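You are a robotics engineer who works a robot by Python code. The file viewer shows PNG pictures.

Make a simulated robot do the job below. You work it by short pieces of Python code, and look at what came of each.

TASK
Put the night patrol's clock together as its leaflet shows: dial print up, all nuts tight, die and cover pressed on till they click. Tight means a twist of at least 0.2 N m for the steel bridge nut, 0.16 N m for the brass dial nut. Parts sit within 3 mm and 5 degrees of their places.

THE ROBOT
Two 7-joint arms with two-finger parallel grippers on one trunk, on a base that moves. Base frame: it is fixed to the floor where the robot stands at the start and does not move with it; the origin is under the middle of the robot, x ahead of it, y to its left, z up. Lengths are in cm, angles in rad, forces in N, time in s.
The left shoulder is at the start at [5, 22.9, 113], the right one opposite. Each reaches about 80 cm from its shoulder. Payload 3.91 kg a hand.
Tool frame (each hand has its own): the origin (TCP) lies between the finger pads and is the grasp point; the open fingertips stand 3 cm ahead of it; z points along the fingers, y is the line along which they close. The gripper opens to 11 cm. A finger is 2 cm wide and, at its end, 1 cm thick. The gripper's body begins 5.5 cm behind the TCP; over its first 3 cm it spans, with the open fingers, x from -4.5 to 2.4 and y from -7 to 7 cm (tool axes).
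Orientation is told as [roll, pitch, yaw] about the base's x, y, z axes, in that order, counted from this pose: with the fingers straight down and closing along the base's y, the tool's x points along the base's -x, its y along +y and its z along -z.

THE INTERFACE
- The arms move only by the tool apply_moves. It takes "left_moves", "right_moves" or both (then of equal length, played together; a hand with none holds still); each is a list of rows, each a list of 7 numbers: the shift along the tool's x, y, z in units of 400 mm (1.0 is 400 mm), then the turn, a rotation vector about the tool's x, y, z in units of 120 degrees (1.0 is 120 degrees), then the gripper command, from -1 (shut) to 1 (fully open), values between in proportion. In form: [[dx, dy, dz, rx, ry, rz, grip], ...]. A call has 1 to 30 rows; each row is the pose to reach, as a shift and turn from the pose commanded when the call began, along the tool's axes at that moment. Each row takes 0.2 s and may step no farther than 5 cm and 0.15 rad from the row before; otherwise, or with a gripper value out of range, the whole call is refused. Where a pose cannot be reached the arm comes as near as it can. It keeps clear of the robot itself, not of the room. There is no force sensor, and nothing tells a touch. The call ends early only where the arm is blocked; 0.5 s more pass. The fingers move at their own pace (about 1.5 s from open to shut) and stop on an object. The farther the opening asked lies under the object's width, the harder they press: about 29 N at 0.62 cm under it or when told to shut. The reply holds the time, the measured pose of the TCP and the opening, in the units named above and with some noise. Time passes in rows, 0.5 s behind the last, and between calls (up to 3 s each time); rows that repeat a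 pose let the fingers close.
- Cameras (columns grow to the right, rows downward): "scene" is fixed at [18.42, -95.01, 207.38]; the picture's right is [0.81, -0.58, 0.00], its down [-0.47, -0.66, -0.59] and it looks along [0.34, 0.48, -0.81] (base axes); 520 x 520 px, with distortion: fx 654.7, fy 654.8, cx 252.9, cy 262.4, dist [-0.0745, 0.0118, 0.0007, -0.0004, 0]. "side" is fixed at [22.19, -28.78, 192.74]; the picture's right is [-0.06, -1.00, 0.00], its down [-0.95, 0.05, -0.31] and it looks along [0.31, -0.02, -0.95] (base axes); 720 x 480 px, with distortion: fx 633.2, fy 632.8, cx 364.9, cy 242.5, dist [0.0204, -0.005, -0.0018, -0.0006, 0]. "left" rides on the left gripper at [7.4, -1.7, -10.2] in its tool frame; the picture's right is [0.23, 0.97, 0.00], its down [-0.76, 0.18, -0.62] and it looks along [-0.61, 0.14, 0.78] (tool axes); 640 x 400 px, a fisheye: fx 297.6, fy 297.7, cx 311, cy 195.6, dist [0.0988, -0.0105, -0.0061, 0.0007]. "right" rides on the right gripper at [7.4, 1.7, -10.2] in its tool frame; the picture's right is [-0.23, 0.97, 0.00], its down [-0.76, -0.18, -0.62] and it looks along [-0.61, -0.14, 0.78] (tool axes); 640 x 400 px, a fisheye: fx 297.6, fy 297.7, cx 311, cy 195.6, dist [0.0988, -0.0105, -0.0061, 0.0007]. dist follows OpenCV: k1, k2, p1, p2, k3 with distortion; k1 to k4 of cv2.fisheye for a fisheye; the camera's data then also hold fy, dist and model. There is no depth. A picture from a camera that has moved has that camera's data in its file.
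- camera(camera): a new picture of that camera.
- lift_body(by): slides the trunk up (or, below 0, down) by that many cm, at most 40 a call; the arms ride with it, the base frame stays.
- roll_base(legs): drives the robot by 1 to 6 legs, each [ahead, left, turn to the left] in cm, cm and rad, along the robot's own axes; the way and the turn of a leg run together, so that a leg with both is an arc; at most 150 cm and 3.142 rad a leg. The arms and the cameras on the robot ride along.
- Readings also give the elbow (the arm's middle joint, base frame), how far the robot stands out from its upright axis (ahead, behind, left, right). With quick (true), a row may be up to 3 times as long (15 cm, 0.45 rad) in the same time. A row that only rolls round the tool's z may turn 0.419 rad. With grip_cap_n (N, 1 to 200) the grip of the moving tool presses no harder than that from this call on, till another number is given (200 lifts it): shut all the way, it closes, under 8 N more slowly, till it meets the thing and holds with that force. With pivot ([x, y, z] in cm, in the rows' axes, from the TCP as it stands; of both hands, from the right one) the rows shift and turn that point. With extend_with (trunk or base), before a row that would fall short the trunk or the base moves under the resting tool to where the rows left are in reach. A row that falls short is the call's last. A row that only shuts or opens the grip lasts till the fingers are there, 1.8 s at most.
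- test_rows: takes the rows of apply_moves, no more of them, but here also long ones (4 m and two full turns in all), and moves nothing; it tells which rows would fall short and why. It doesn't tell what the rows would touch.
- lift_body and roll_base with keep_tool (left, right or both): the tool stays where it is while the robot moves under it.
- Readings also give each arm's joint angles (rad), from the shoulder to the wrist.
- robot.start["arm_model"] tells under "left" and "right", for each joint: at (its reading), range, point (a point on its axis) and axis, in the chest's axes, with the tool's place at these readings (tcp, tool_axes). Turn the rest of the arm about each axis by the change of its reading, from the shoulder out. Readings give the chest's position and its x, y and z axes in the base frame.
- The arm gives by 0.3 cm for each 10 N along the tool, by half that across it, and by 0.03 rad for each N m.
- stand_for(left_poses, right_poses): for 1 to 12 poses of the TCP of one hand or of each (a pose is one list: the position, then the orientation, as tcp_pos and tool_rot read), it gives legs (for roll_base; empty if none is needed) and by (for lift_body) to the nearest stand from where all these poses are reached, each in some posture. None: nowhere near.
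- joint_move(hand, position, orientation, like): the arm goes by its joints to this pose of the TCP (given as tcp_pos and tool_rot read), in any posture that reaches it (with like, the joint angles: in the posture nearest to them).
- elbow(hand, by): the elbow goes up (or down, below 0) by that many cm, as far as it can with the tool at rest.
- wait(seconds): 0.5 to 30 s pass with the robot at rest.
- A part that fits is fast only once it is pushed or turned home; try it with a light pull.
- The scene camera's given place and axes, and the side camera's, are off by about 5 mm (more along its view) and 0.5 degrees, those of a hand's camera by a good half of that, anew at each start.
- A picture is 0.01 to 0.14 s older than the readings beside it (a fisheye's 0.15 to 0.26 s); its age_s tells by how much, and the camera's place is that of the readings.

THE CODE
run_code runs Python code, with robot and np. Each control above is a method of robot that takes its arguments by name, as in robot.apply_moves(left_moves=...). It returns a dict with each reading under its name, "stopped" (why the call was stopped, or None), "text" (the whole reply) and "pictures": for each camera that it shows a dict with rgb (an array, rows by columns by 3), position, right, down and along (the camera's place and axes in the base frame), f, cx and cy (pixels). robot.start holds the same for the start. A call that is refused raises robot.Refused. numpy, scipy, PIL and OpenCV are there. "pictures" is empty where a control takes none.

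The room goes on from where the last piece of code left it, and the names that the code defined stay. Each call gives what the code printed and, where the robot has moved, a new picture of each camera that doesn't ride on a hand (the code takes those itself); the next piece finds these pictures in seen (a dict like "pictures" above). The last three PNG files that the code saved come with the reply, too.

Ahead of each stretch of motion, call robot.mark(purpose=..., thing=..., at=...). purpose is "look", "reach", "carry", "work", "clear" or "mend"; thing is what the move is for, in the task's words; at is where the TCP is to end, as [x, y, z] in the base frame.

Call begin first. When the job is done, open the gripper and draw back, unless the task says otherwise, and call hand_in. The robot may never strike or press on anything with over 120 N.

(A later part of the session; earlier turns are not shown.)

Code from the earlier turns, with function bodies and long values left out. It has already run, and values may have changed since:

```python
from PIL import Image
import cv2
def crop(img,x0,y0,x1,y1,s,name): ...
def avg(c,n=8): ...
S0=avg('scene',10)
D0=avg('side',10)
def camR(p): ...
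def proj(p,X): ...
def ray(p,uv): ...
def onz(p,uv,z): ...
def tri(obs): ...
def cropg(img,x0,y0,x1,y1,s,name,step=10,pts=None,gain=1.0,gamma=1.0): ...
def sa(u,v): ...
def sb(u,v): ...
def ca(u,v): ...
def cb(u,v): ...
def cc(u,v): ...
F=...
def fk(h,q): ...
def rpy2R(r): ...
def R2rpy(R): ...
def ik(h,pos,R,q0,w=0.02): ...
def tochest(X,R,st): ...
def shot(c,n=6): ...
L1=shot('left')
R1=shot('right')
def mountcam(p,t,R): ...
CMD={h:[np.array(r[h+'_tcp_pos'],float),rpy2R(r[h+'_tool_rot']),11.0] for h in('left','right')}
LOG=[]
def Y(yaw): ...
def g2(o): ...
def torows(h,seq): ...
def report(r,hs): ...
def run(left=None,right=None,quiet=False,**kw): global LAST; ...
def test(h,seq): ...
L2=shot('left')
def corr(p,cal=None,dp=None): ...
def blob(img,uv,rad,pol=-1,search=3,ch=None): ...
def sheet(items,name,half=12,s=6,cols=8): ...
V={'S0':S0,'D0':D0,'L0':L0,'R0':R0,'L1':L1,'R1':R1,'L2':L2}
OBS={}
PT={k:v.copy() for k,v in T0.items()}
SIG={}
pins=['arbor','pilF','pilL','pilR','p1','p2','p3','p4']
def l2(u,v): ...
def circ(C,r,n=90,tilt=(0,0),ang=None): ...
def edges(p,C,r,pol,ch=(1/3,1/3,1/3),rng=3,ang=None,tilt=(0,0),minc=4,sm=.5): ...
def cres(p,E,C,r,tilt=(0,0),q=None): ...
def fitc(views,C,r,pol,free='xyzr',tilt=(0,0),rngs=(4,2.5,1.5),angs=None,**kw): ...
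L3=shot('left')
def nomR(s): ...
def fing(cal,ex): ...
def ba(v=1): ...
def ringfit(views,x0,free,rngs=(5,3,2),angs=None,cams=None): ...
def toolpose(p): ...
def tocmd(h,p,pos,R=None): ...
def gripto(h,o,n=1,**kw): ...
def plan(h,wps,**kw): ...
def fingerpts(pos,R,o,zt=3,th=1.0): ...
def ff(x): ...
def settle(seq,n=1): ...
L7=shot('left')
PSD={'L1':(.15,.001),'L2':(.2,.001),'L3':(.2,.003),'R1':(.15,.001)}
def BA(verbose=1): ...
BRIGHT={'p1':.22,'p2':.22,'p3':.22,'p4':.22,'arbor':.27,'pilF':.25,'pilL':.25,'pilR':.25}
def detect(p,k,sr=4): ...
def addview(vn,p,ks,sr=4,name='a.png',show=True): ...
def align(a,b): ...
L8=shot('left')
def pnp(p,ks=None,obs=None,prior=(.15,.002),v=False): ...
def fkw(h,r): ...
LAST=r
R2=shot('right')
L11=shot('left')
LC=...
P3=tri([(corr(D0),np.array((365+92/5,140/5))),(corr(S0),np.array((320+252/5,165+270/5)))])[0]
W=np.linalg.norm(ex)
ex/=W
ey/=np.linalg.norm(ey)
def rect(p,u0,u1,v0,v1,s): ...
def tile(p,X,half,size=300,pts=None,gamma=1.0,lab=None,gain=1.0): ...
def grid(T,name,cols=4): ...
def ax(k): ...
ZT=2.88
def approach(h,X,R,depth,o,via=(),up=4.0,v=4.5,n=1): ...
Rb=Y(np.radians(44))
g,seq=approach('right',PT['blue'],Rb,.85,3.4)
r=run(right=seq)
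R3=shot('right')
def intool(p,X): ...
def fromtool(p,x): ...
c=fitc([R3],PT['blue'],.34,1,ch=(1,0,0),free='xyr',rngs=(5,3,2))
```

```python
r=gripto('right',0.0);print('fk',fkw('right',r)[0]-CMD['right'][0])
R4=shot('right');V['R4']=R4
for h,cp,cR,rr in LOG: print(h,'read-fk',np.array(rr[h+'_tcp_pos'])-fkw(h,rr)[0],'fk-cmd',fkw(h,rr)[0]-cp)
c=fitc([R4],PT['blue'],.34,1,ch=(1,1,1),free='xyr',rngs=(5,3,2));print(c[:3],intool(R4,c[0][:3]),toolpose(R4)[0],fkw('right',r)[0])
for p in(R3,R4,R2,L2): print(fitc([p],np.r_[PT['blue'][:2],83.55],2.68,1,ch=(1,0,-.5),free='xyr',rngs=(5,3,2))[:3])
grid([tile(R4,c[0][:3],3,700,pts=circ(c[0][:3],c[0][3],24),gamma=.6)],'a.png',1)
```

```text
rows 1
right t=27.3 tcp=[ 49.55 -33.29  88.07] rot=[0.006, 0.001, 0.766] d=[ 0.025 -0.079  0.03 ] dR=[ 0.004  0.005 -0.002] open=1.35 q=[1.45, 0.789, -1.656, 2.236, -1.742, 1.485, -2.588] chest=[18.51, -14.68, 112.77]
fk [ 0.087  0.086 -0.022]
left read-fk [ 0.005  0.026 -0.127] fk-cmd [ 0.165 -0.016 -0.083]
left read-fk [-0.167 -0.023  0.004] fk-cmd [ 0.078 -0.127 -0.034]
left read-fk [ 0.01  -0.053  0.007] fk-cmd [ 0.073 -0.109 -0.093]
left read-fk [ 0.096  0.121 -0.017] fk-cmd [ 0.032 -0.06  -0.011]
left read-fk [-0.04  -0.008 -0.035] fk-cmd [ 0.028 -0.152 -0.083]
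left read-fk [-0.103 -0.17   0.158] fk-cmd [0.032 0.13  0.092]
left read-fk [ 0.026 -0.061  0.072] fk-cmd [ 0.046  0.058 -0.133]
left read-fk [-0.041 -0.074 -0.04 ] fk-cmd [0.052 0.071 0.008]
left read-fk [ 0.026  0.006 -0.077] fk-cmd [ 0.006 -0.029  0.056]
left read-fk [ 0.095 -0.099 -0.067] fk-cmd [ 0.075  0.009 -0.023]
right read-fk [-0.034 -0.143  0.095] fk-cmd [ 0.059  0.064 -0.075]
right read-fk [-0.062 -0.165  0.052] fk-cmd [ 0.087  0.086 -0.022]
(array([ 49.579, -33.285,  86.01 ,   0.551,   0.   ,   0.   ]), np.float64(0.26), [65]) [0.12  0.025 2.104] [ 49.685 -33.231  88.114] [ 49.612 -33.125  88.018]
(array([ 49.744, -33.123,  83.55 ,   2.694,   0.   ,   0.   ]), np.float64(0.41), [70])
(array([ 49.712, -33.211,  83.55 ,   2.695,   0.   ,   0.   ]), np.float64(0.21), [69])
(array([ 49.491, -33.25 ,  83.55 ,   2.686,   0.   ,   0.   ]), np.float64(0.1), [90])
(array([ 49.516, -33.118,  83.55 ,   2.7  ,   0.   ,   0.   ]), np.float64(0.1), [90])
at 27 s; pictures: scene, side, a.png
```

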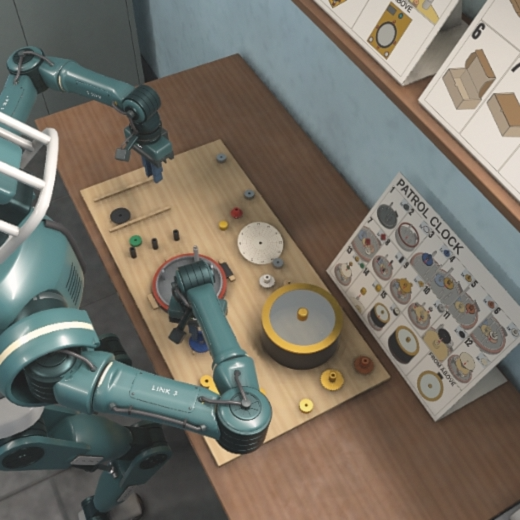

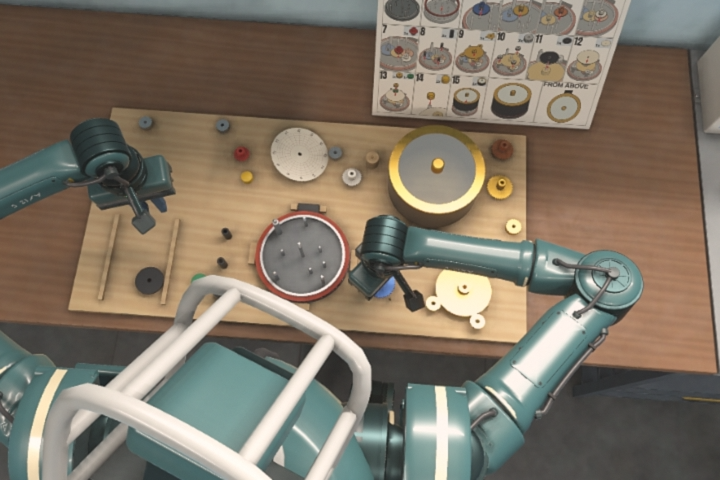

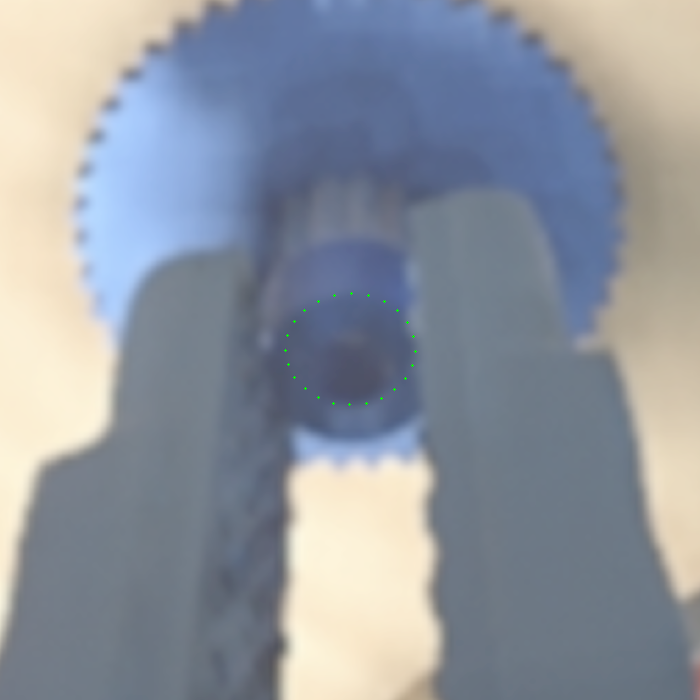

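```python
ZB=83.32
def carry(h,goal,R,zs,v=4.5,vlast=1.6,lift=None,n=2,via=()):
    p0=CMD[h][0];zs=max(zs,p0[2]+1.5,goal[2]+1.5);d=np.array(goal)[:2]-p0[:2]
    w=[(np.r_[p0[:2],zs if lift is None else lift],None,None,3.0)]+[(x,None,None,v) for x in via]+[(np.r_[goal[:2],zs],R,None,v),(np.array(goal,float),R,None,vlast)]
    return settle(plan(h,w,blend=2.0),n)
held={'h':'right','c':np.array([-.01,0,4.51]),'r':2.69,'bot':.23}
goal=PT['p1']+[0,0,.45+4.74]
seq=carry('right',goal,Rb,99.5);test('right',seq)
robot.mark(purpose='carry',thing='blue wheel',at=(goal-[0,0,3.2]).tolist())
r=run(right=seq);print('fk',fkw('right',r)[0]-CMD['right'][0])
R5=shot('right')
addview('R5',R5,['p2','p3','p4','pilR','pilL','arbor'],name='a.png')
cropg(R5['rgb'],0,0,640,300,2,'b.png',step=40)
```

```text
test 17 every row is in reach
rows 17
right t=30.8 tcp=[ 55.6  -16.32  92.11] rot=[0.004, 0.001, 0.766] d=[0.012 0.032 0.03 ] dR=[ 0.002  0.003 -0.002] open=1.35 q=[1.562, 0.178, -1.62, 1.78, -1.587, 1.52, -2.443] chest=[18.55, -14.81, 112.92]
fk [-0.045  0.026 -0.01 ]
at 31 s; pictures: scene, side, a.png, b.png
```

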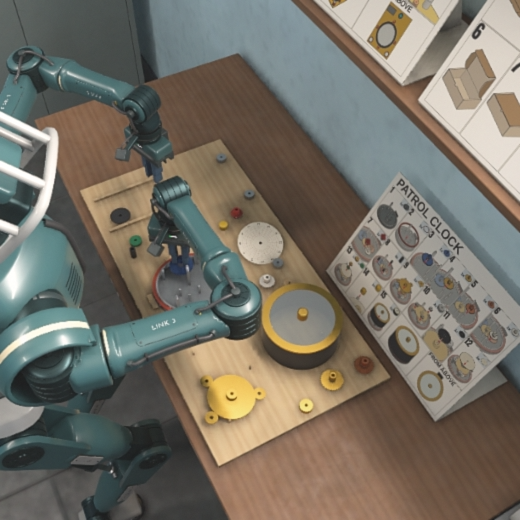

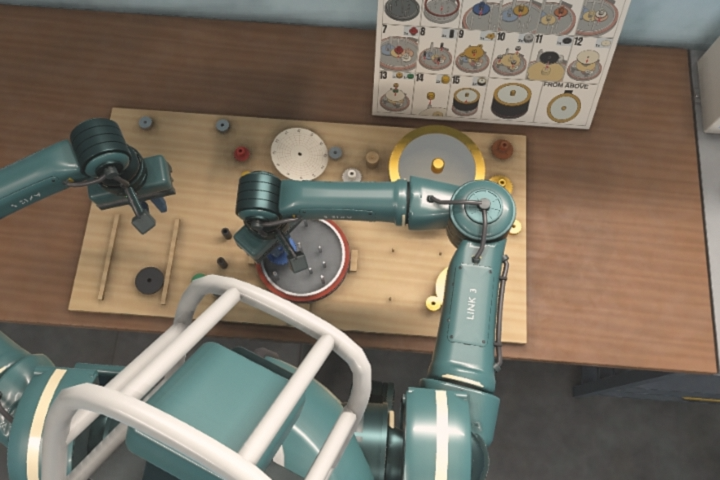

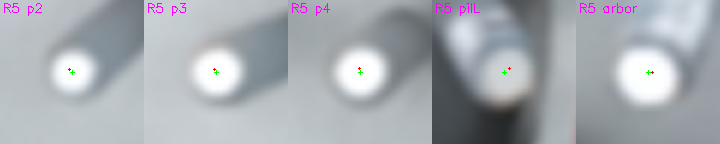

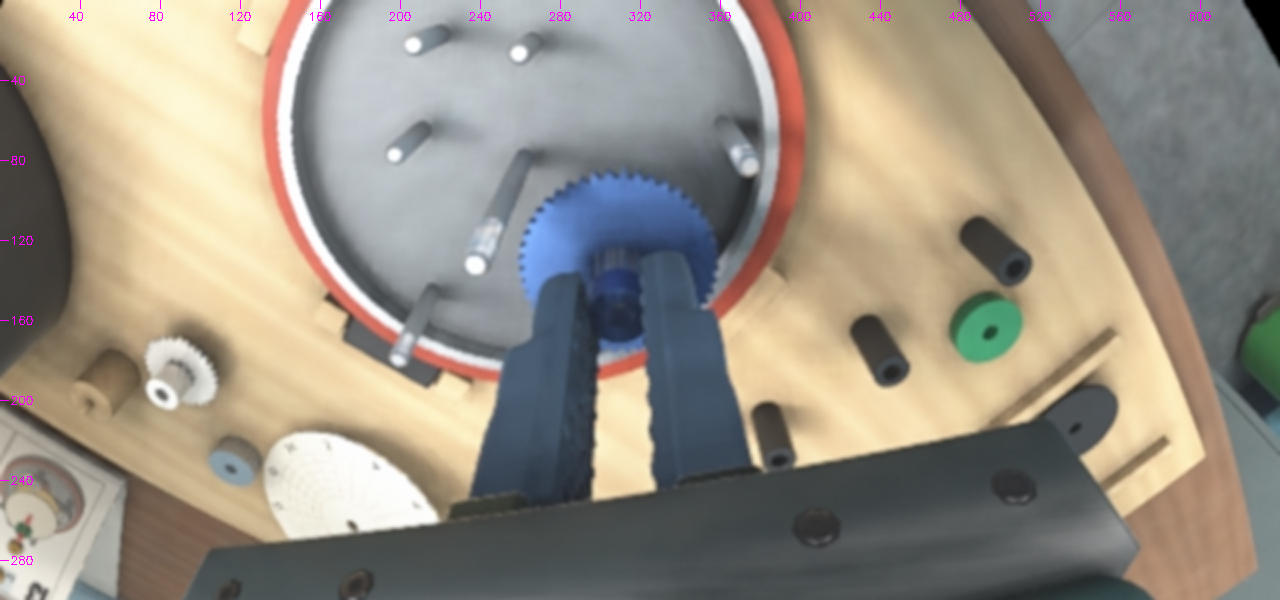

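```python
addview('R5',R5,['white','nut3','sp1','sp2','sp3','green','black'],name='a.png',sr=2.5)
OBS['R5','pilF']=blob(R5['rgb'],(198.7,179),3,1,2);OBS['L7','pilF']=blob(L7['rgb'],(188,157),2.3,1,1.5);SIG['R5','pilF']=.5;SIG['L7','pilF']=.5;SIG['L2','pilF']=.5;SIG['R5','pilL']=.5
BA(1)
for k in pins: print(k,PT[k])
tp,Rt=toolpose(R5);print(tp,R2rpy(Rt),CMD['right'][0])
W=fromtool(R5,held['c']);print('pred',W)
a=np.arange(0,360,3.);print(fitc([R5],W,2.69,1,ch=(1,0,-1),free='xyr',rngs=(4,2.5,2))[:3],fitc([R5],W,2.69,1,ch=(1,0,-1),free='xy',rngs=(4,2.5,2))[:3])
H=fromtool(R5,[0,0,2.05]);cb_=blob(R5['rgb'],proj(corr(R5),H)[0],7,-1,3);print(H,onz(corr(R5),cb_,H[2]))
grid([tile(R5,W,4,700,pts=np.vstack([circ(W,2.69,48),circ(H,.34,16)]),gamma=.6)],'b.png',1)
```

```text
scene [-0.047  0.014  0.408] [ 6.034 -1.405  3.579] sd [0.301 0.313 0.281] [2.094 2.015 1.734]
side [-0.294  0.125  0.223] [ 1.981 -5.084 -1.543] sd [0.277 0.289 0.201] [2.581 2.432 1.357]
left [-0.224  0.09   0.544] [ 2.171 -0.576 -0.372] sd [0.022 0.097 0.129] [1.571 1.341 1.205]
right [0.039 0.155 0.293] [-1.744 -3.688  0.789] sd [0.028 0.097 0.128] [1.435 1.312 1.298]
D0 rms 0.09  []
L0 rms 0.09 [-0.042  0.052 -0.036] []
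L1 rms 0.11 [ 0.201 -0.237 -0.085] []
L10 rms 0.12 [-0.079  0.015 -0.065] []
L11 rms 0.08 [ 0.087 -0.053  0.049] []
L2 rms 0.48 [-0.088 -0.08   0.112] [('pilF', [-0.7, 2.3])]
L3 rms 0.0 [0.02  0.01  0.004] []
L7 rms 0.22 [ 0.057  0.059 -0.027] []
L8 rms 0.13 [-0.03  -0.037  0.057] []
L9 rms 0.08 [ 0.057 -0.05   0.136] []
R0 rms 0.24 [0.006 0.035 0.033] []
R1 rms 0.14 [-0.006 -0.058  0.016] []
R2 rms 0.11 [-0.015  0.017 -0.094] []
R5 rms 0.15 [-0.035 -0.005  0.021] []
S0 rms 0.08  []
finger [0.941 0.092 2.882] [0.011 0.017 0.152] cost 53.8090034321238
arbor [ 55.091 -19.801  91.607]
pilF [ 60.831 -20.586  88.409]
pilL [ 51.193 -15.246  88.409]
pilR [ 50.013 -23.25   88.404]
p1 [ 55.591 -16.351  86.871]
p2 [ 55.81  -22.977  86.881]
p3 [ 52.96  -23.592  86.878]
p4 [ 51.965 -21.164  86.877]
[ 55.485 -16.283  92.109] [ 0.004 -0.002  0.764] [ 55.588 -16.352  92.08 ]
pred [ 55.486 -16.257  87.599]
(array([ 55.529, -16.232,  87.599,   2.705,   0.   ,   0.   ]), np.float64(0.33), [64]) (array([ 55.52 , -16.251,  87.599,   2.69 ,   0.   ,   0.   ]), np.float64(0.43), [62])
[ 55.482 -16.274  90.059] [ 55.505 -16.016  90.059]
at 31 s; pictures: a.png, b.png
```

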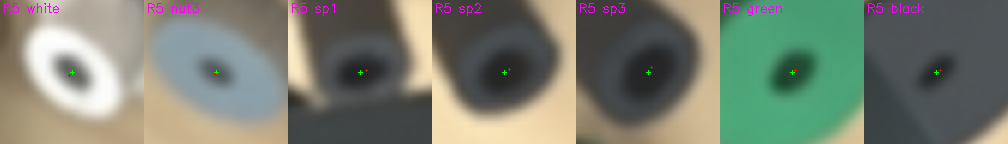

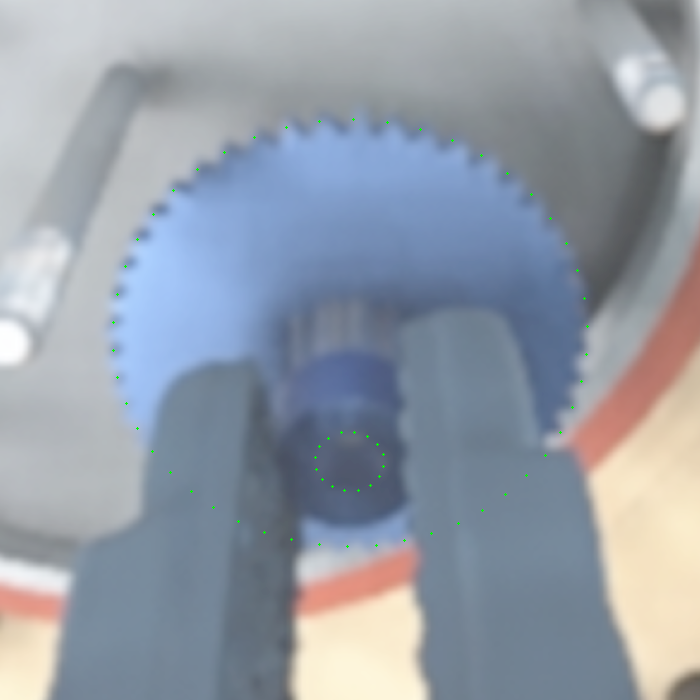

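```python
OBS.pop(('L2','pilF'))
def down(h,dxy,gap,total,v=.5,n=1):
    p0=CMD[h][0].copy();d=np.r_[dxy,0.];R=CMD[h][1];o=CMD[h][2]
    seq=[(p0+d-[0,0,gap*.3],R,o)];z=gap*.3
    K=int(np.ceil((total-z)/v))
    seq+=[(p0+d-[0,0,z+(total-z)*(i+1)/K],R,o) for i in range(K)]
    return settle(seq,n)
r=run(right=down('right',[.08,-.105],.5,1.1,v=.35));print('fk',fkw('right',r)[0]-CMD['right'][0])
R6=shot('right');addview('R6',R6,['p2','p3','p4','pilL','arbor','white','nut3','sp2','sp3','green'],show=False);pnp(R6)
tp,Rt=toolpose(R6);print(tp,R2rpy(Rt),CMD['right'][0])
W=fromtool(R6,held['c']);print('pred',W)
print(fitc([R6],W,2.69,1,ch=(1,0,-1),free='xyr',rngs=(4,2.5,2))[:3])
grid([tile(R5,fromtool(R5,held['c']),4,600,gamma=.7),tile(R6,W,4,600,gamma=.7)],'b.png',2)
```

```text
rows 5
right t=31.9 tcp=[ 55.6  -16.45  90.96] rot=[0.007, -0.005, 0.764] d=[-0.068  0.007 -0.02 ] dR=[ 0.009  0.001 -0.004] open=1.35 q=[1.545, 0.183, -1.635, 1.778, -1.609, 1.501, -2.449] chest=[18.56, -14.79, 112.92]
fk [0.041 0.029 0.064]
pnp dp [-0.034  0.013  0.196] [-2.575  0.241 -0.414] rms 0.83 [('pilL', [2.8, 2.3])]
[ 55.627 -16.365  91.247] [ 0.006 -0.003  0.764] [ 55.668 -16.457  90.98 ]
pred [ 55.625 -16.33   86.737]
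(array([ 55.656, -16.318,  86.737,   2.697,   0.   ,   0.   ]), np.float64(0.3), [66])
at 32 s; pictures: scene, side, b.png
```

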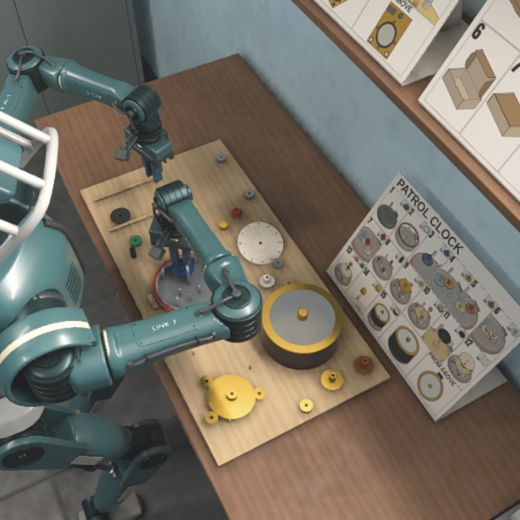

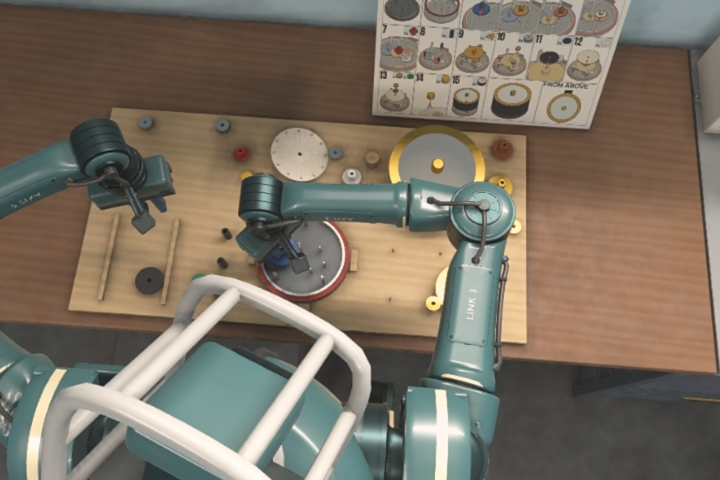

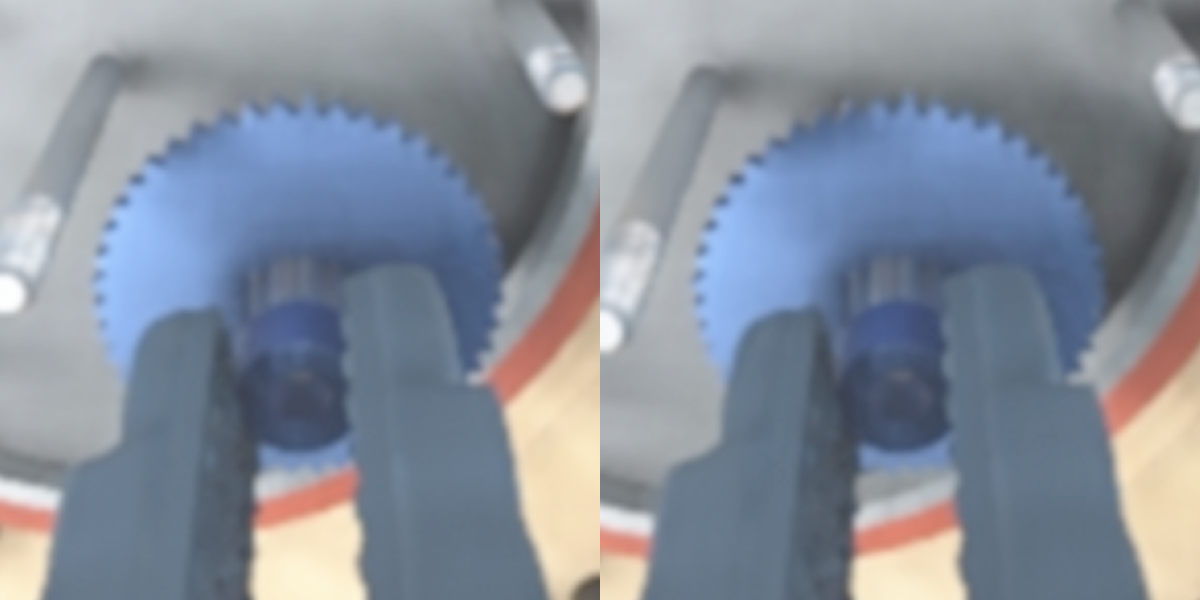

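```python
for k in list(OBS):
    if k[0]=='R6': OBS.pop(k)
p0=CMD['right'][0].copy()
r=run(right=settle(plan('right',[(p0+[-.03,0,-2.17],None,None,.8)],acc=.8),1));print('fk',fkw('right',r)[0]-CMD['right'][0])
robot.mark(purpose='clear',thing='blue wheel',at=[55.6,-16.4,98])
r=gripto('right',2.4);print('fk',fkw('right',r)[0]-CMD['right'][0])
R7=shot('right');addview('R7',R7,['p2','p3','p4','arbor','white','sp2','sp3','green'],show=False);pnp(R7);print(toolpose(R7)[0])
print(fitc([R7],np.r_[PT['p1'][:2],84.26],2.69,1,ch=(1,0,-1),free='xyzr',rngs=(4,2.5,2))[:3],fitc([R7],np.r_[PT['p1'][:2],84.26],2.695,1,ch=(1,0,-1),free='z',rngs=(4,2.5,2))[:3])
cropg(R7['rgb'],100,0,500,260,3,'b.png',step=40,gamma=.8)
```

```text
rows 5
right t=33.1 tcp=[ 55.72 -16.37  88.91] rot=[0.004, -0.002, 0.765] d=[0.082 0.087 0.1  ] dR=[ 0.004  0.001 -0.003] open=1.35 q=[1.511, 0.18, -1.667, 1.768, -1.648, 1.471, -2.449] chest=[18.55, -14.79, 112.92]
fk [0.074 0.011 0.122]
rows 1
right t=33.7 tcp=[ 55.66 -16.59  88.85] rot=[0.0, 0.006, 0.764] d=[ 0.022 -0.133  0.04 ] dR=[-0.004  0.004 -0.004] open=2.44 q=[1.511, 0.176, -1.669, 1.765, -1.644, 1.478, -2.45] chest=[18.54, -14.81, 112.91]
fk [-0.036 -0.048  0.049]
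pnp dp [ 0.02  -0.117  0.041] [-1.211  2.011  0.495] rms 1.94 [('arbor', [-2.8, 7.1]), ('sp3', [-0.1, -0.9])]
[ 55.562 -16.461  88.868]
(array([ 51.471, -18.848,  94.062,   0.909,   0.   ,   0.   ]), np.float64(0.39), [66]) (array([ 55.591, -16.351,  84.53 ,   2.695,   0.   ,   0.   ]), np.float64(0.6), [66])
at 34 s; pictures: scene, side, b.png
```

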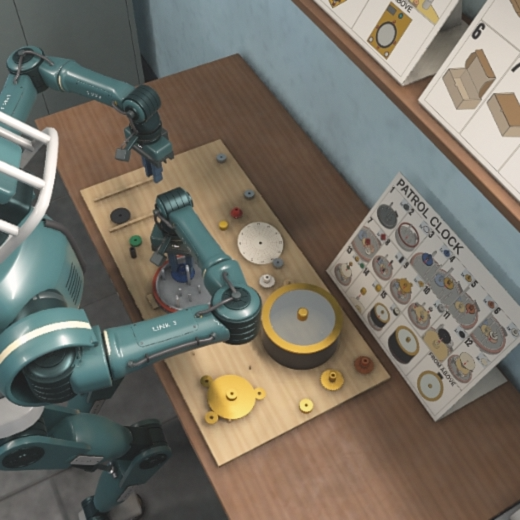

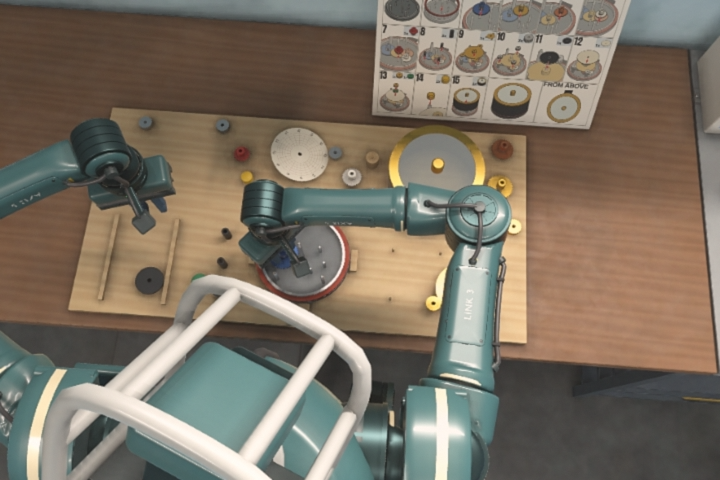

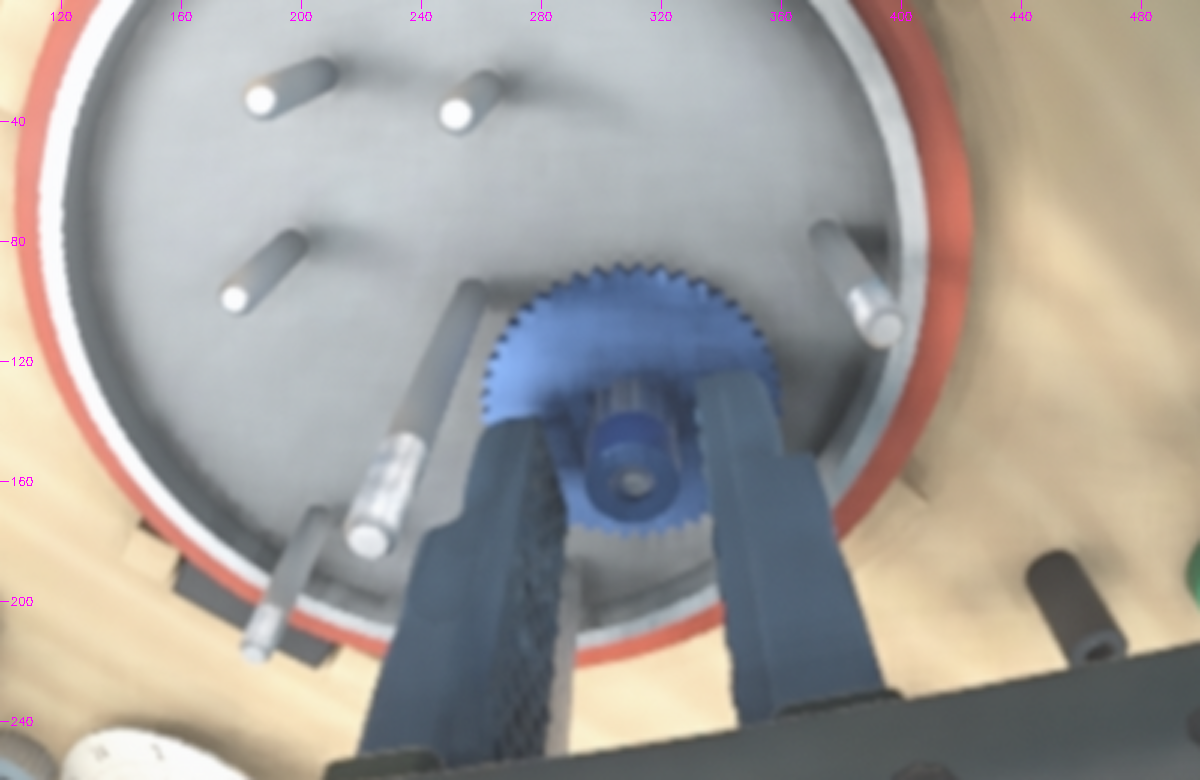

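```python
for k in list(OBS):
    if k[0]=='R7': OBS.pop(k)
kn=tri([(corr(D0),np.array(F['knob'][0])),(corr(S0),np.array(F['knob'][1]))])[0];print('knob',kn)
print('cover in',fitc([D0,S0,R1],np.r_[kn[:2],91.3],6.9,1,ch=(1,0,-1),rngs=(5,3,2))[:3])
print('cover out',fitc([D0,S0,R1],np.r_[kn[:2],91.3],8.5,-1,ch=(1,0,-1),rngs=(5,3,2))[:3])
Ry=Y(np.radians(-40));p0=CMD['right'][0].copy()
def reach(h,X,R,depth,o,zs,o0=None,v=4.5,n=2,vl=1.6):
    p0=CMD[h][0];g=np.array(X,float)+R[:,2]*(depth-ZT);top=g-R[:,2]*(zs-g[2])
    w=[(np.r_[p0[:2],zs],None,o0,3.5),(top,R,o,v),(g-R[:,2]*2.5,None,None,3.5),(g,None,None,vl)]
    return g,settle(plan(h,w,blend=3.0),n)
g,seq=reach('right',PT['yellow'],Ry,.85,3.0,99)
test('right',seq)
```

```text
knob [ 67.717 -44.229  92.856]
cover in (array([ 67.729, -44.243,  91.103,   6.762,   0.   ,   0.   ]), np.float64(0.2), [90, 90, 90])
cover out (array([ 67.599, -44.238,  91.026,   8.45 ,   0.   ,   0.   ]), np.float64(0.33), [81, 88, 84])
test 22 every row is in reach
at 34 s; pictures: scene, side
```

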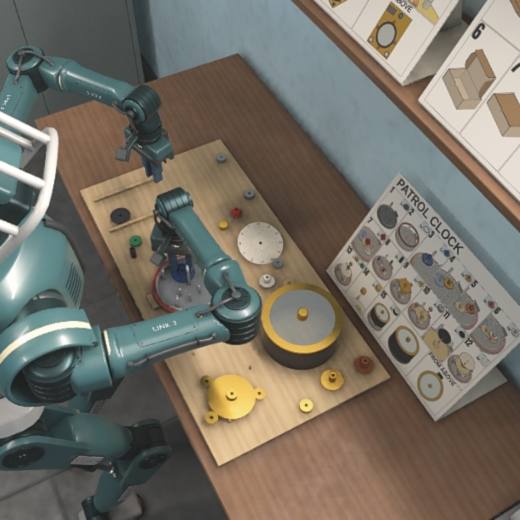

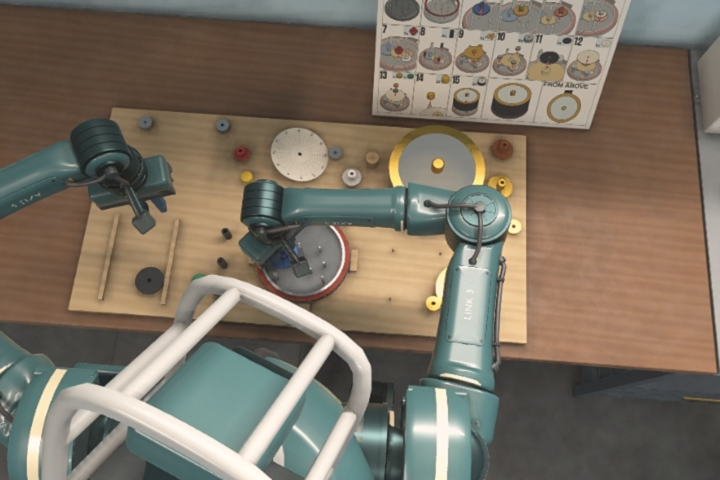

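```python
def fused(h,p,r):
    q=dict(p);q.pop('dp',None);tp=toolpose(q)[0]
    return .2*tp+.2*np.array(r[h+'_tcp_pos'])+.4*fkw(h,r)[0]+.2*CMD[h][0],tp
def hshot(h,n=6):
    p=shot(h,n);f,tp=fused(h,p,LAST);p['position']=p['position']+(f-tp);p['fused']=f;return p
robot.mark(purpose='reach',thing='yellow wheel',at=g.tolist())
r=run(right=seq);print('fk',fkw('right',r)[0]-CMD['right'][0])
R8=hshot('right');V['R8']=R8
c=fitc([R8],PT['yellow'],.34,1,ch=(1,1,0),free='xyr',rngs=(5,3,2));print(c[:3],intool(R8,c[0][:3]))
cropg(R8['rgb'],0,0,640,400,2,'b.png',step=40)
```

```text
rows 22
right t=38.2 tcp=[ 66.43 -56.7   88.17] rot=[-0.002, 0.0, -0.704] d=[ 0.05  -0.078  0.073] dR=[-0.002  0.001 -0.006] open=3.05 q=[1.497, 0.902, -1.644, 1.354, -1.588, 1.435, -2.124] chest=[18.54, -14.81, 112.97]
fk [ 0.068 -0.     0.034]
(array([ 66.365, -56.708,  86.067,   0.352,   0.   ,   0.   ]), np.float64(0.2), [90]) [-0.004 -0.098  2.074]
at 38 s; pictures: scene, side, b.png
```

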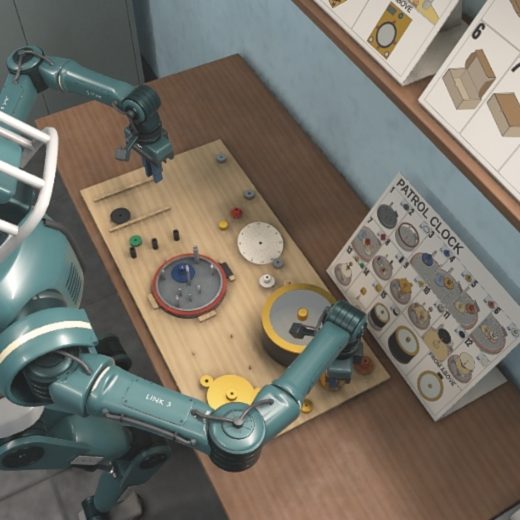

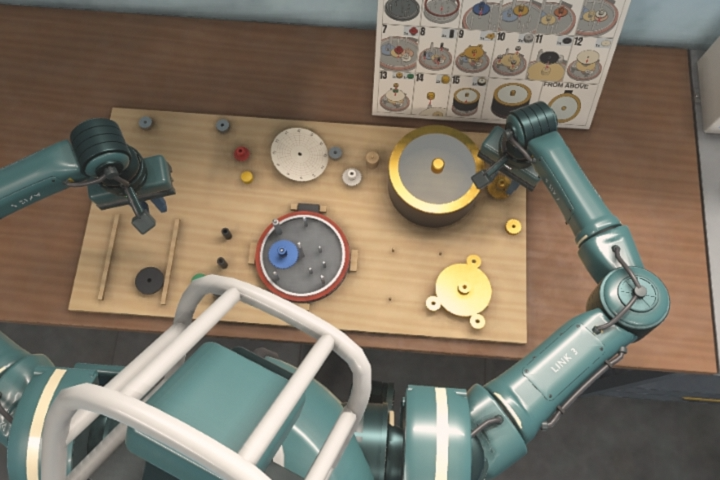

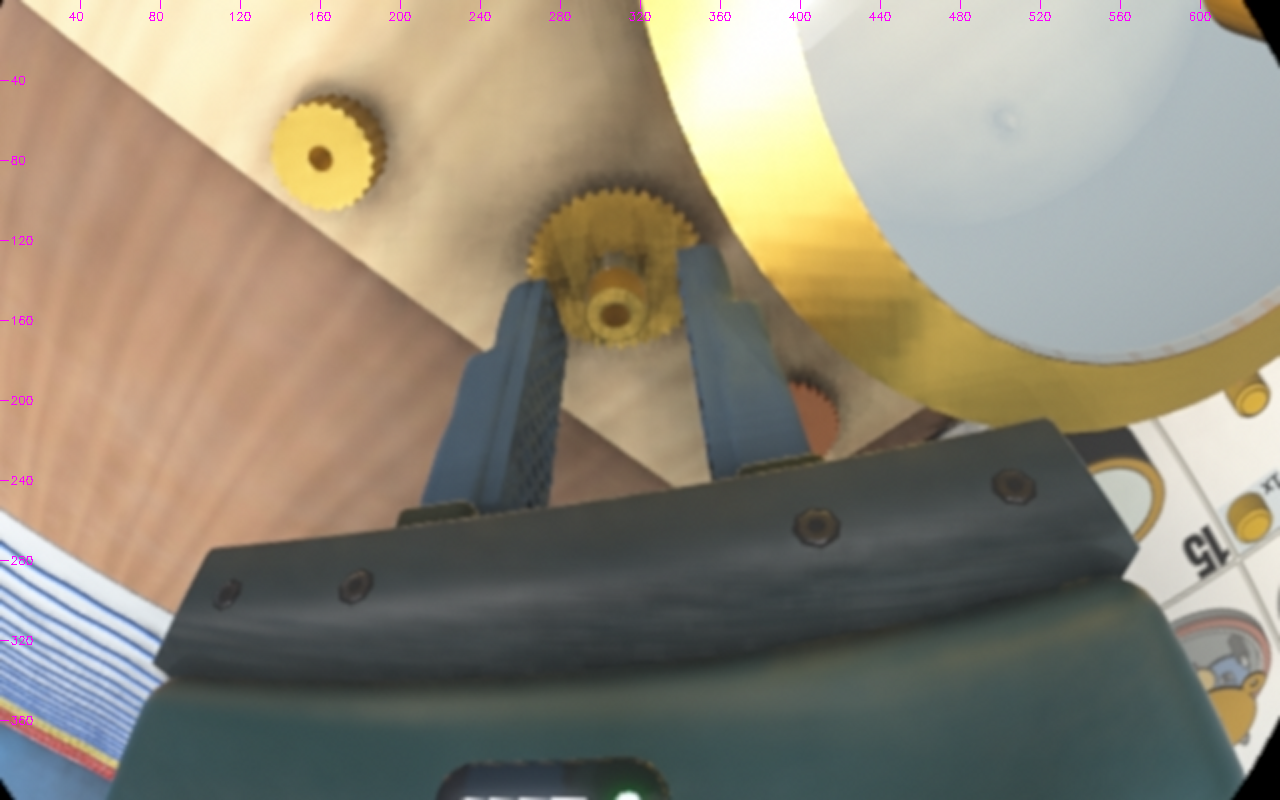

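```python
addview('R8',R8,['bnut','yellow'],show=False);PSD['R8']=(.05,.001)
r=gripto('right',0.0)
R9=hshot('right')
c=fitc([R9],PT['yellow'],.34,1,ch=(1,1,0),free='xyr',rngs=(4,3,2),minc=2);hy=intool(R9,c[0][:3]);print(c[:3],hy)
w8=fitc([R8],np.r_[PT['yellow'][:2],83.85],2.4,1,ch=(-.3,-.3,1),free='xyr',rngs=(4,3,2));print(w8[:3],intool(R8,w8[0][:3]))
w=fitc([R9],np.r_[PT['yellow'][:2],83.85],2.4,1,ch=(-.3,-.3,1),free='xyr',rngs=(4,3,2));wy=intool(R9,w[0][:3]);print(w[:3],wy)
grid([tile(R9,c[0][:3],3,600,pts=np.vstack([circ(c[0][:3],c[0][3],24),circ(w[0][:3],w[0][3],48)]),gamma=.7)],'a.png',1)
assert r['right_opening']>1.1
goal=PT['arbor']+[0,0,.45+4.82]
seq=carry('right',goal,Ry,99.8)
robot.mark(purpose='carry',thing='yellow wheel',at=[goal[0],goal[1],88.95])
r=run(right=seq);print('fk',fkw('right',r)[0]-CMD['right'][0])
R10=hshot('right')
cropg(R10['rgb'],0,0,640,300,2,'b.png',step=40)
```

```text
rows 1
right t=39.0 tcp=[ 66.44 -56.69  88.2 ] rot=[-0.002, 0.0, -0.704] d=[ 0.06  -0.068  0.103] dR=[-0.002  0.001 -0.006] open=1.32 q=[1.497, 0.902, -1.644, 1.354, -1.588, 1.435, -2.124] chest=[18.54, -14.81, 112.97]
(array([ 66.429, -56.578,  86.067,   0.362,   0.   ,   0.   ]), np.float64(0.19), [70]) [0.035 0.037 2.085]
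(array([ 66.396, -56.734,  83.85 ,   2.355,   0.   ,   0.   ]), np.float64(0.49), [65]) [-0.046 -0.096  4.291]
(array([ 66.455, -56.667,  83.85 ,   2.371,   0.   ,   0.   ]), np.float64(0.3), [60]) [-0.043 -0.012  4.302]
rows 19
right t=42.9 tcp=[ 54.98 -19.72  97.  ] rot=[-0.002, 0.0, -0.704] d=[-0.111  0.081  0.123] dR=[-0.002  0.001 -0.006] open=1.32 q=[1.681, 0.288, -1.588, 1.871, -1.466, 1.555, -0.997] chest=[18.54, -14.81, 113.06]
fk [-0.084  0.069  0.152]
at 43 s; pictures: scene, side, a.png, b.png
```

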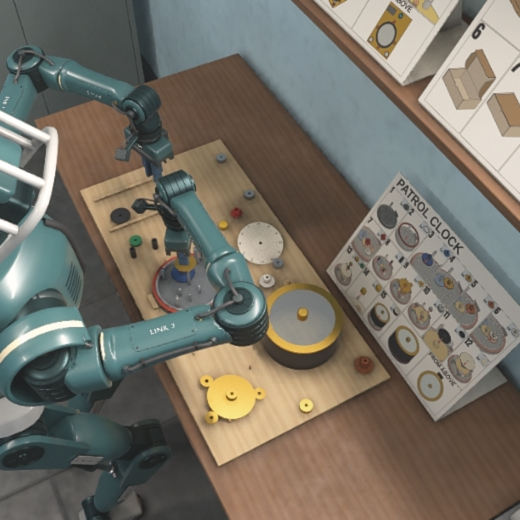

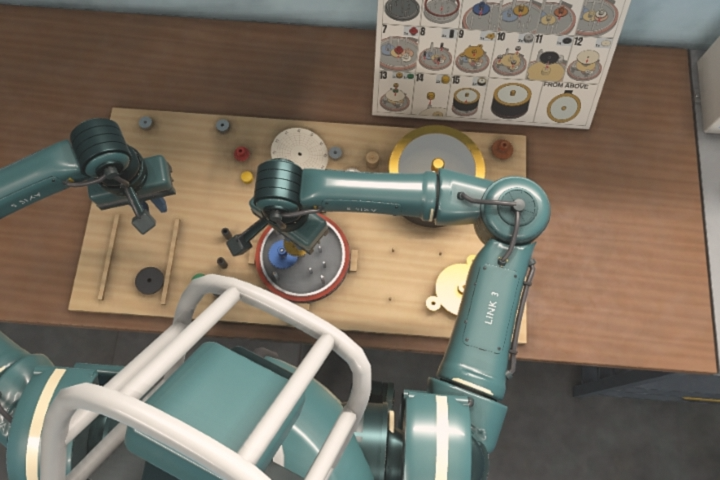

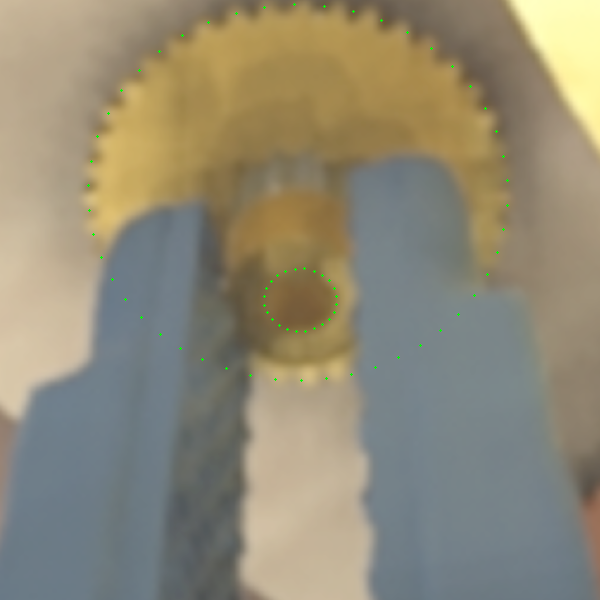

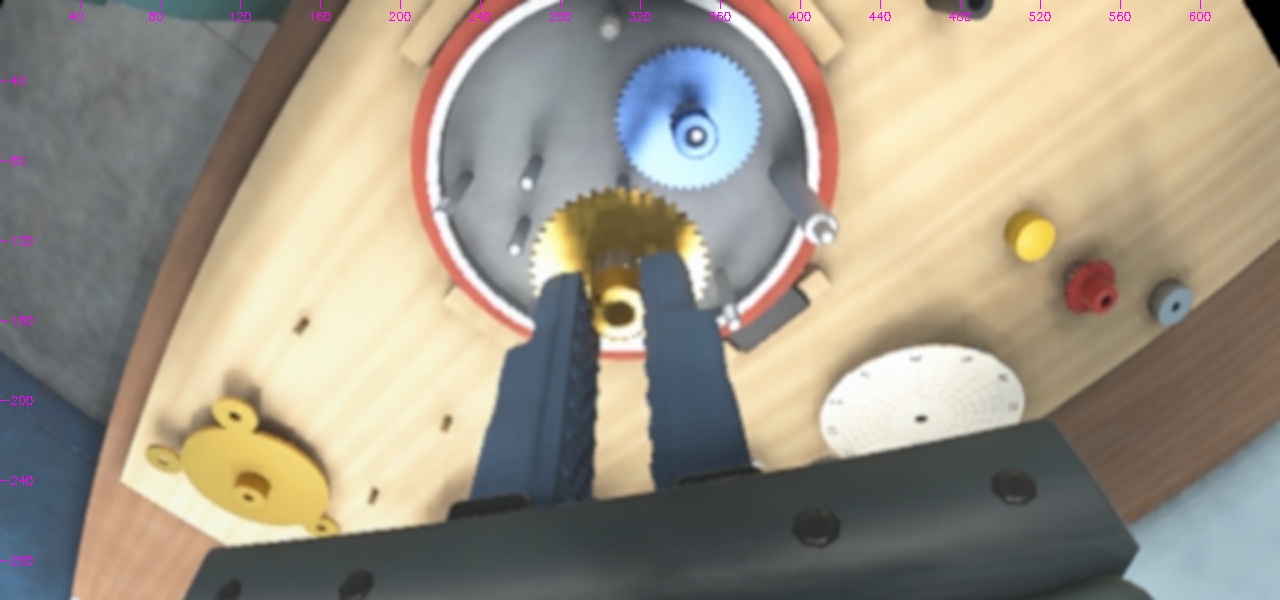

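```python
BRIGHT['post']=.18
addview('R10',R10,['p1','p3','p4','pilL','nut2','red','dial','bridge','brB','brA'],name='a.png',sr=2.5);PSD['R10']=(.05,.001)
OBS['R10','post']=blob(R10['rgb'],(412.5,118),2.3,1,1.5);OBS['L7','post']=blob(L7['rgb'],(247.3,167.5),2.7,1,1.5)
PT['post']=tri([(corr(R10),OBS['R10','post']),(corr(L7),OBS['L7','post'])])[0]
BA(1);print(PT['post'],PT['arbor'])
tp,Rt=toolpose(R10);print(tp,R2rpy(Rt),CMD['right'][0])
H=fromtool(R10,hy);W=fromtool(R10,wy);print('pred',H,W)
c=fitc([R10],H,.35,1,ch=(1,1,0),free='xyr',rngs=(3,2));w=fitc([R10],W,2.37,-1,ch=(1,.3,-1.3),free='xyr',rngs=(3,2));print(c[:3],w[:3])
print(fitc([R10],H,.68,-1,ch=(1,1,0),free='xyr',rngs=(3,2))[:3])
grid([tile(R10,H,3,700,pts=np.vstack([circ(c[0][:3],c[0][3],24),circ(w[0][:3],w[0][3],48),PT['arbor']-np.outer(np.arange(0,7.6,.5),[0,0,1])]),gamma=.8)],'b.png',1)
```

```text
scene [-0.057  0.044  0.32 ] [ 5.813 -1.661  3.196] sd [0.287 0.307 0.238] [2.051 1.941 1.493]
side [-0.236  0.124  0.163] [ 1.86  -4.784 -2.021] sd [0.272 0.28  0.181] [2.46  2.344 1.101]
left [-0.226  0.098  0.519] [ 2.208 -0.559 -0.647] sd [0.02  0.096 0.125] [1.436 1.124 1.035]
right [0.039 0.146 0.265] [-1.186 -3.308  0.169] sd [0.023 0.096 0.124] [1.225 1.025 1.064]
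D0 rms 0.1  []
L0 rms 0.09 [-0.035  0.047 -0.016] []
L1 rms 0.13 [ 0.217 -0.265 -0.083] []
L10 rms 0.12 [-0.057 -0.003 -0.057] []
L11 rms 0.13 [ 0.112 -0.058  0.056] []
L2 rms 0.15 [-0.065 -0.106  0.117] []
L3 rms 0.01 [0.039 0.015 0.011] []
L7 rms 0.2 [ 0.077  0.042 -0.011] []
L8 rms 0.13 [-0.009 -0.055  0.066] []
L9 rms 0.08 [ 0.079 -0.068  0.144] []
R0 rms 0.24 [0.008 0.029 0.034] []
R1 rms 0.14 [-0.012 -0.078  0.025] []
R10 rms 0.14 [-0.093  0.041 -0.029] []
R2 rms 0.12 [-0.007  0.003 -0.093] []
R5 rms 0.13 [-0.007 -0.02   0.035] []
R8 rms 0.03 [ 0.02   0.016 -0.012] []
S0 rms 0.09  []
finger [0.941 0.097 2.876] [0.01  0.016 0.152] cost 54.374960815578255
[ 59.706 -15.725  90.799] [ 55.106 -19.828  91.634]
[ 54.922 -19.685  96.949] [-0.003 -0.001 -0.702] [ 55.091 -19.801  96.877]
pred [ 54.916 -19.641  94.864] [ 54.94  -19.735  92.647]
(array([ 54.904, -19.691,  94.864,   0.36 ,   0.   ,   0.   ]), np.float64(0.21), [90]) (array([ 55.022, -19.833,  92.647,   2.469,   0.   ,   0.   ]), np.float64(0.34), [51])
(array([ 54.88 , -19.667,  94.864,   0.692,   0.   ,   0.   ]), np.float64(0.33), [74])
at 43 s; pictures: a.png, b.png
```

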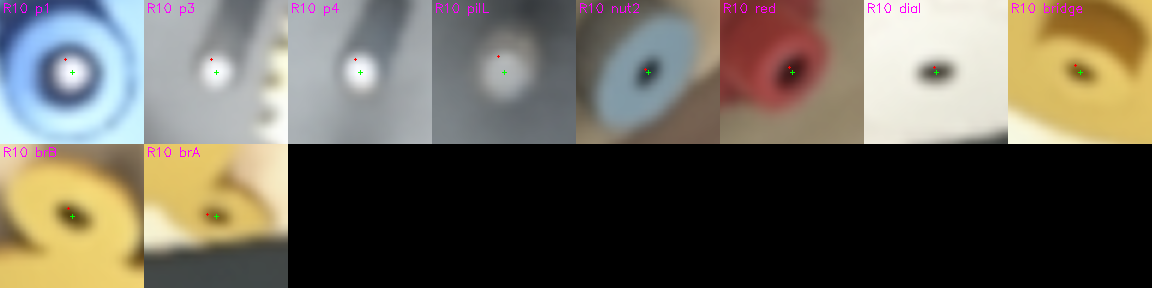

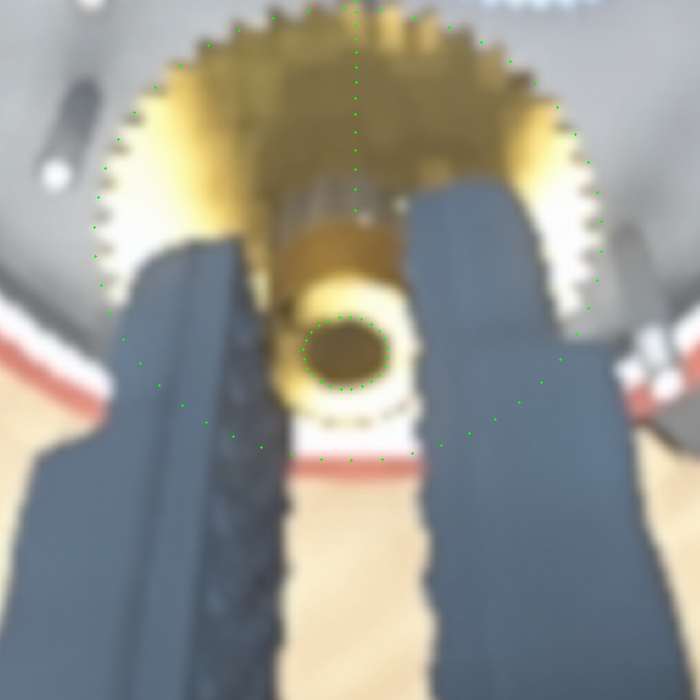

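```python
def dev(h): return .7*fkw(h,LAST)[0]+.3*np.array(LAST[h+'_tcp_pos'])-CMD[h][0]
def thread(h,dxy,gap,drop,first=.65,v2=1.0,lim=.3):
    """drop: whole way down from here"""
    d0=dev(h);z0=CMD[h][0][2]
    run(**{h:down(h,dxy,gap,gap+first,v=.38)},quiet=True);d1=dev(h);print('dev',d0,d1)
    if d1[2]-d0[2]>lim: print('BLOCKED at the tip');return False
    p=CMD[h][0].copy();p[2]=z0-drop
    run(**{h:settle(plan(h,[(p+[0,0,.6],None,None,v2),(p,None,None,.4)],acc=1.0,blend=.1),1)});d2=dev(h);print('dev',d2)
    if d2[2]-d0[2]>lim: print('BLOCKED at the end');return False
    return True
ok=thread('right',[.185,-.12],.48,96.949-88.97,v2=1.6)
R11=hshot('right');cropg(R11['rgb'],100,0,540,260,3,'b.png',step=40,gamma=.8)
```

```text
dev [-0.092  0.073  0.143] [0.012 0.061 0.12 ]
rows 8
right t=45.9 tcp=[ 55.25 -19.89  89.17] rot=[-0.002, 0.001, -0.704] d=[-0.026  0.031  0.272] dR=[-0.001  0.002 -0.006] open=1.32 q=[1.548, 0.284, -1.705, 1.855, -1.628, 1.442, -1.005] chest=[18.49, -14.8, 113.07]
dev [-0.052  0.029  0.261]
at 46 s; pictures: scene, side, b.png
```

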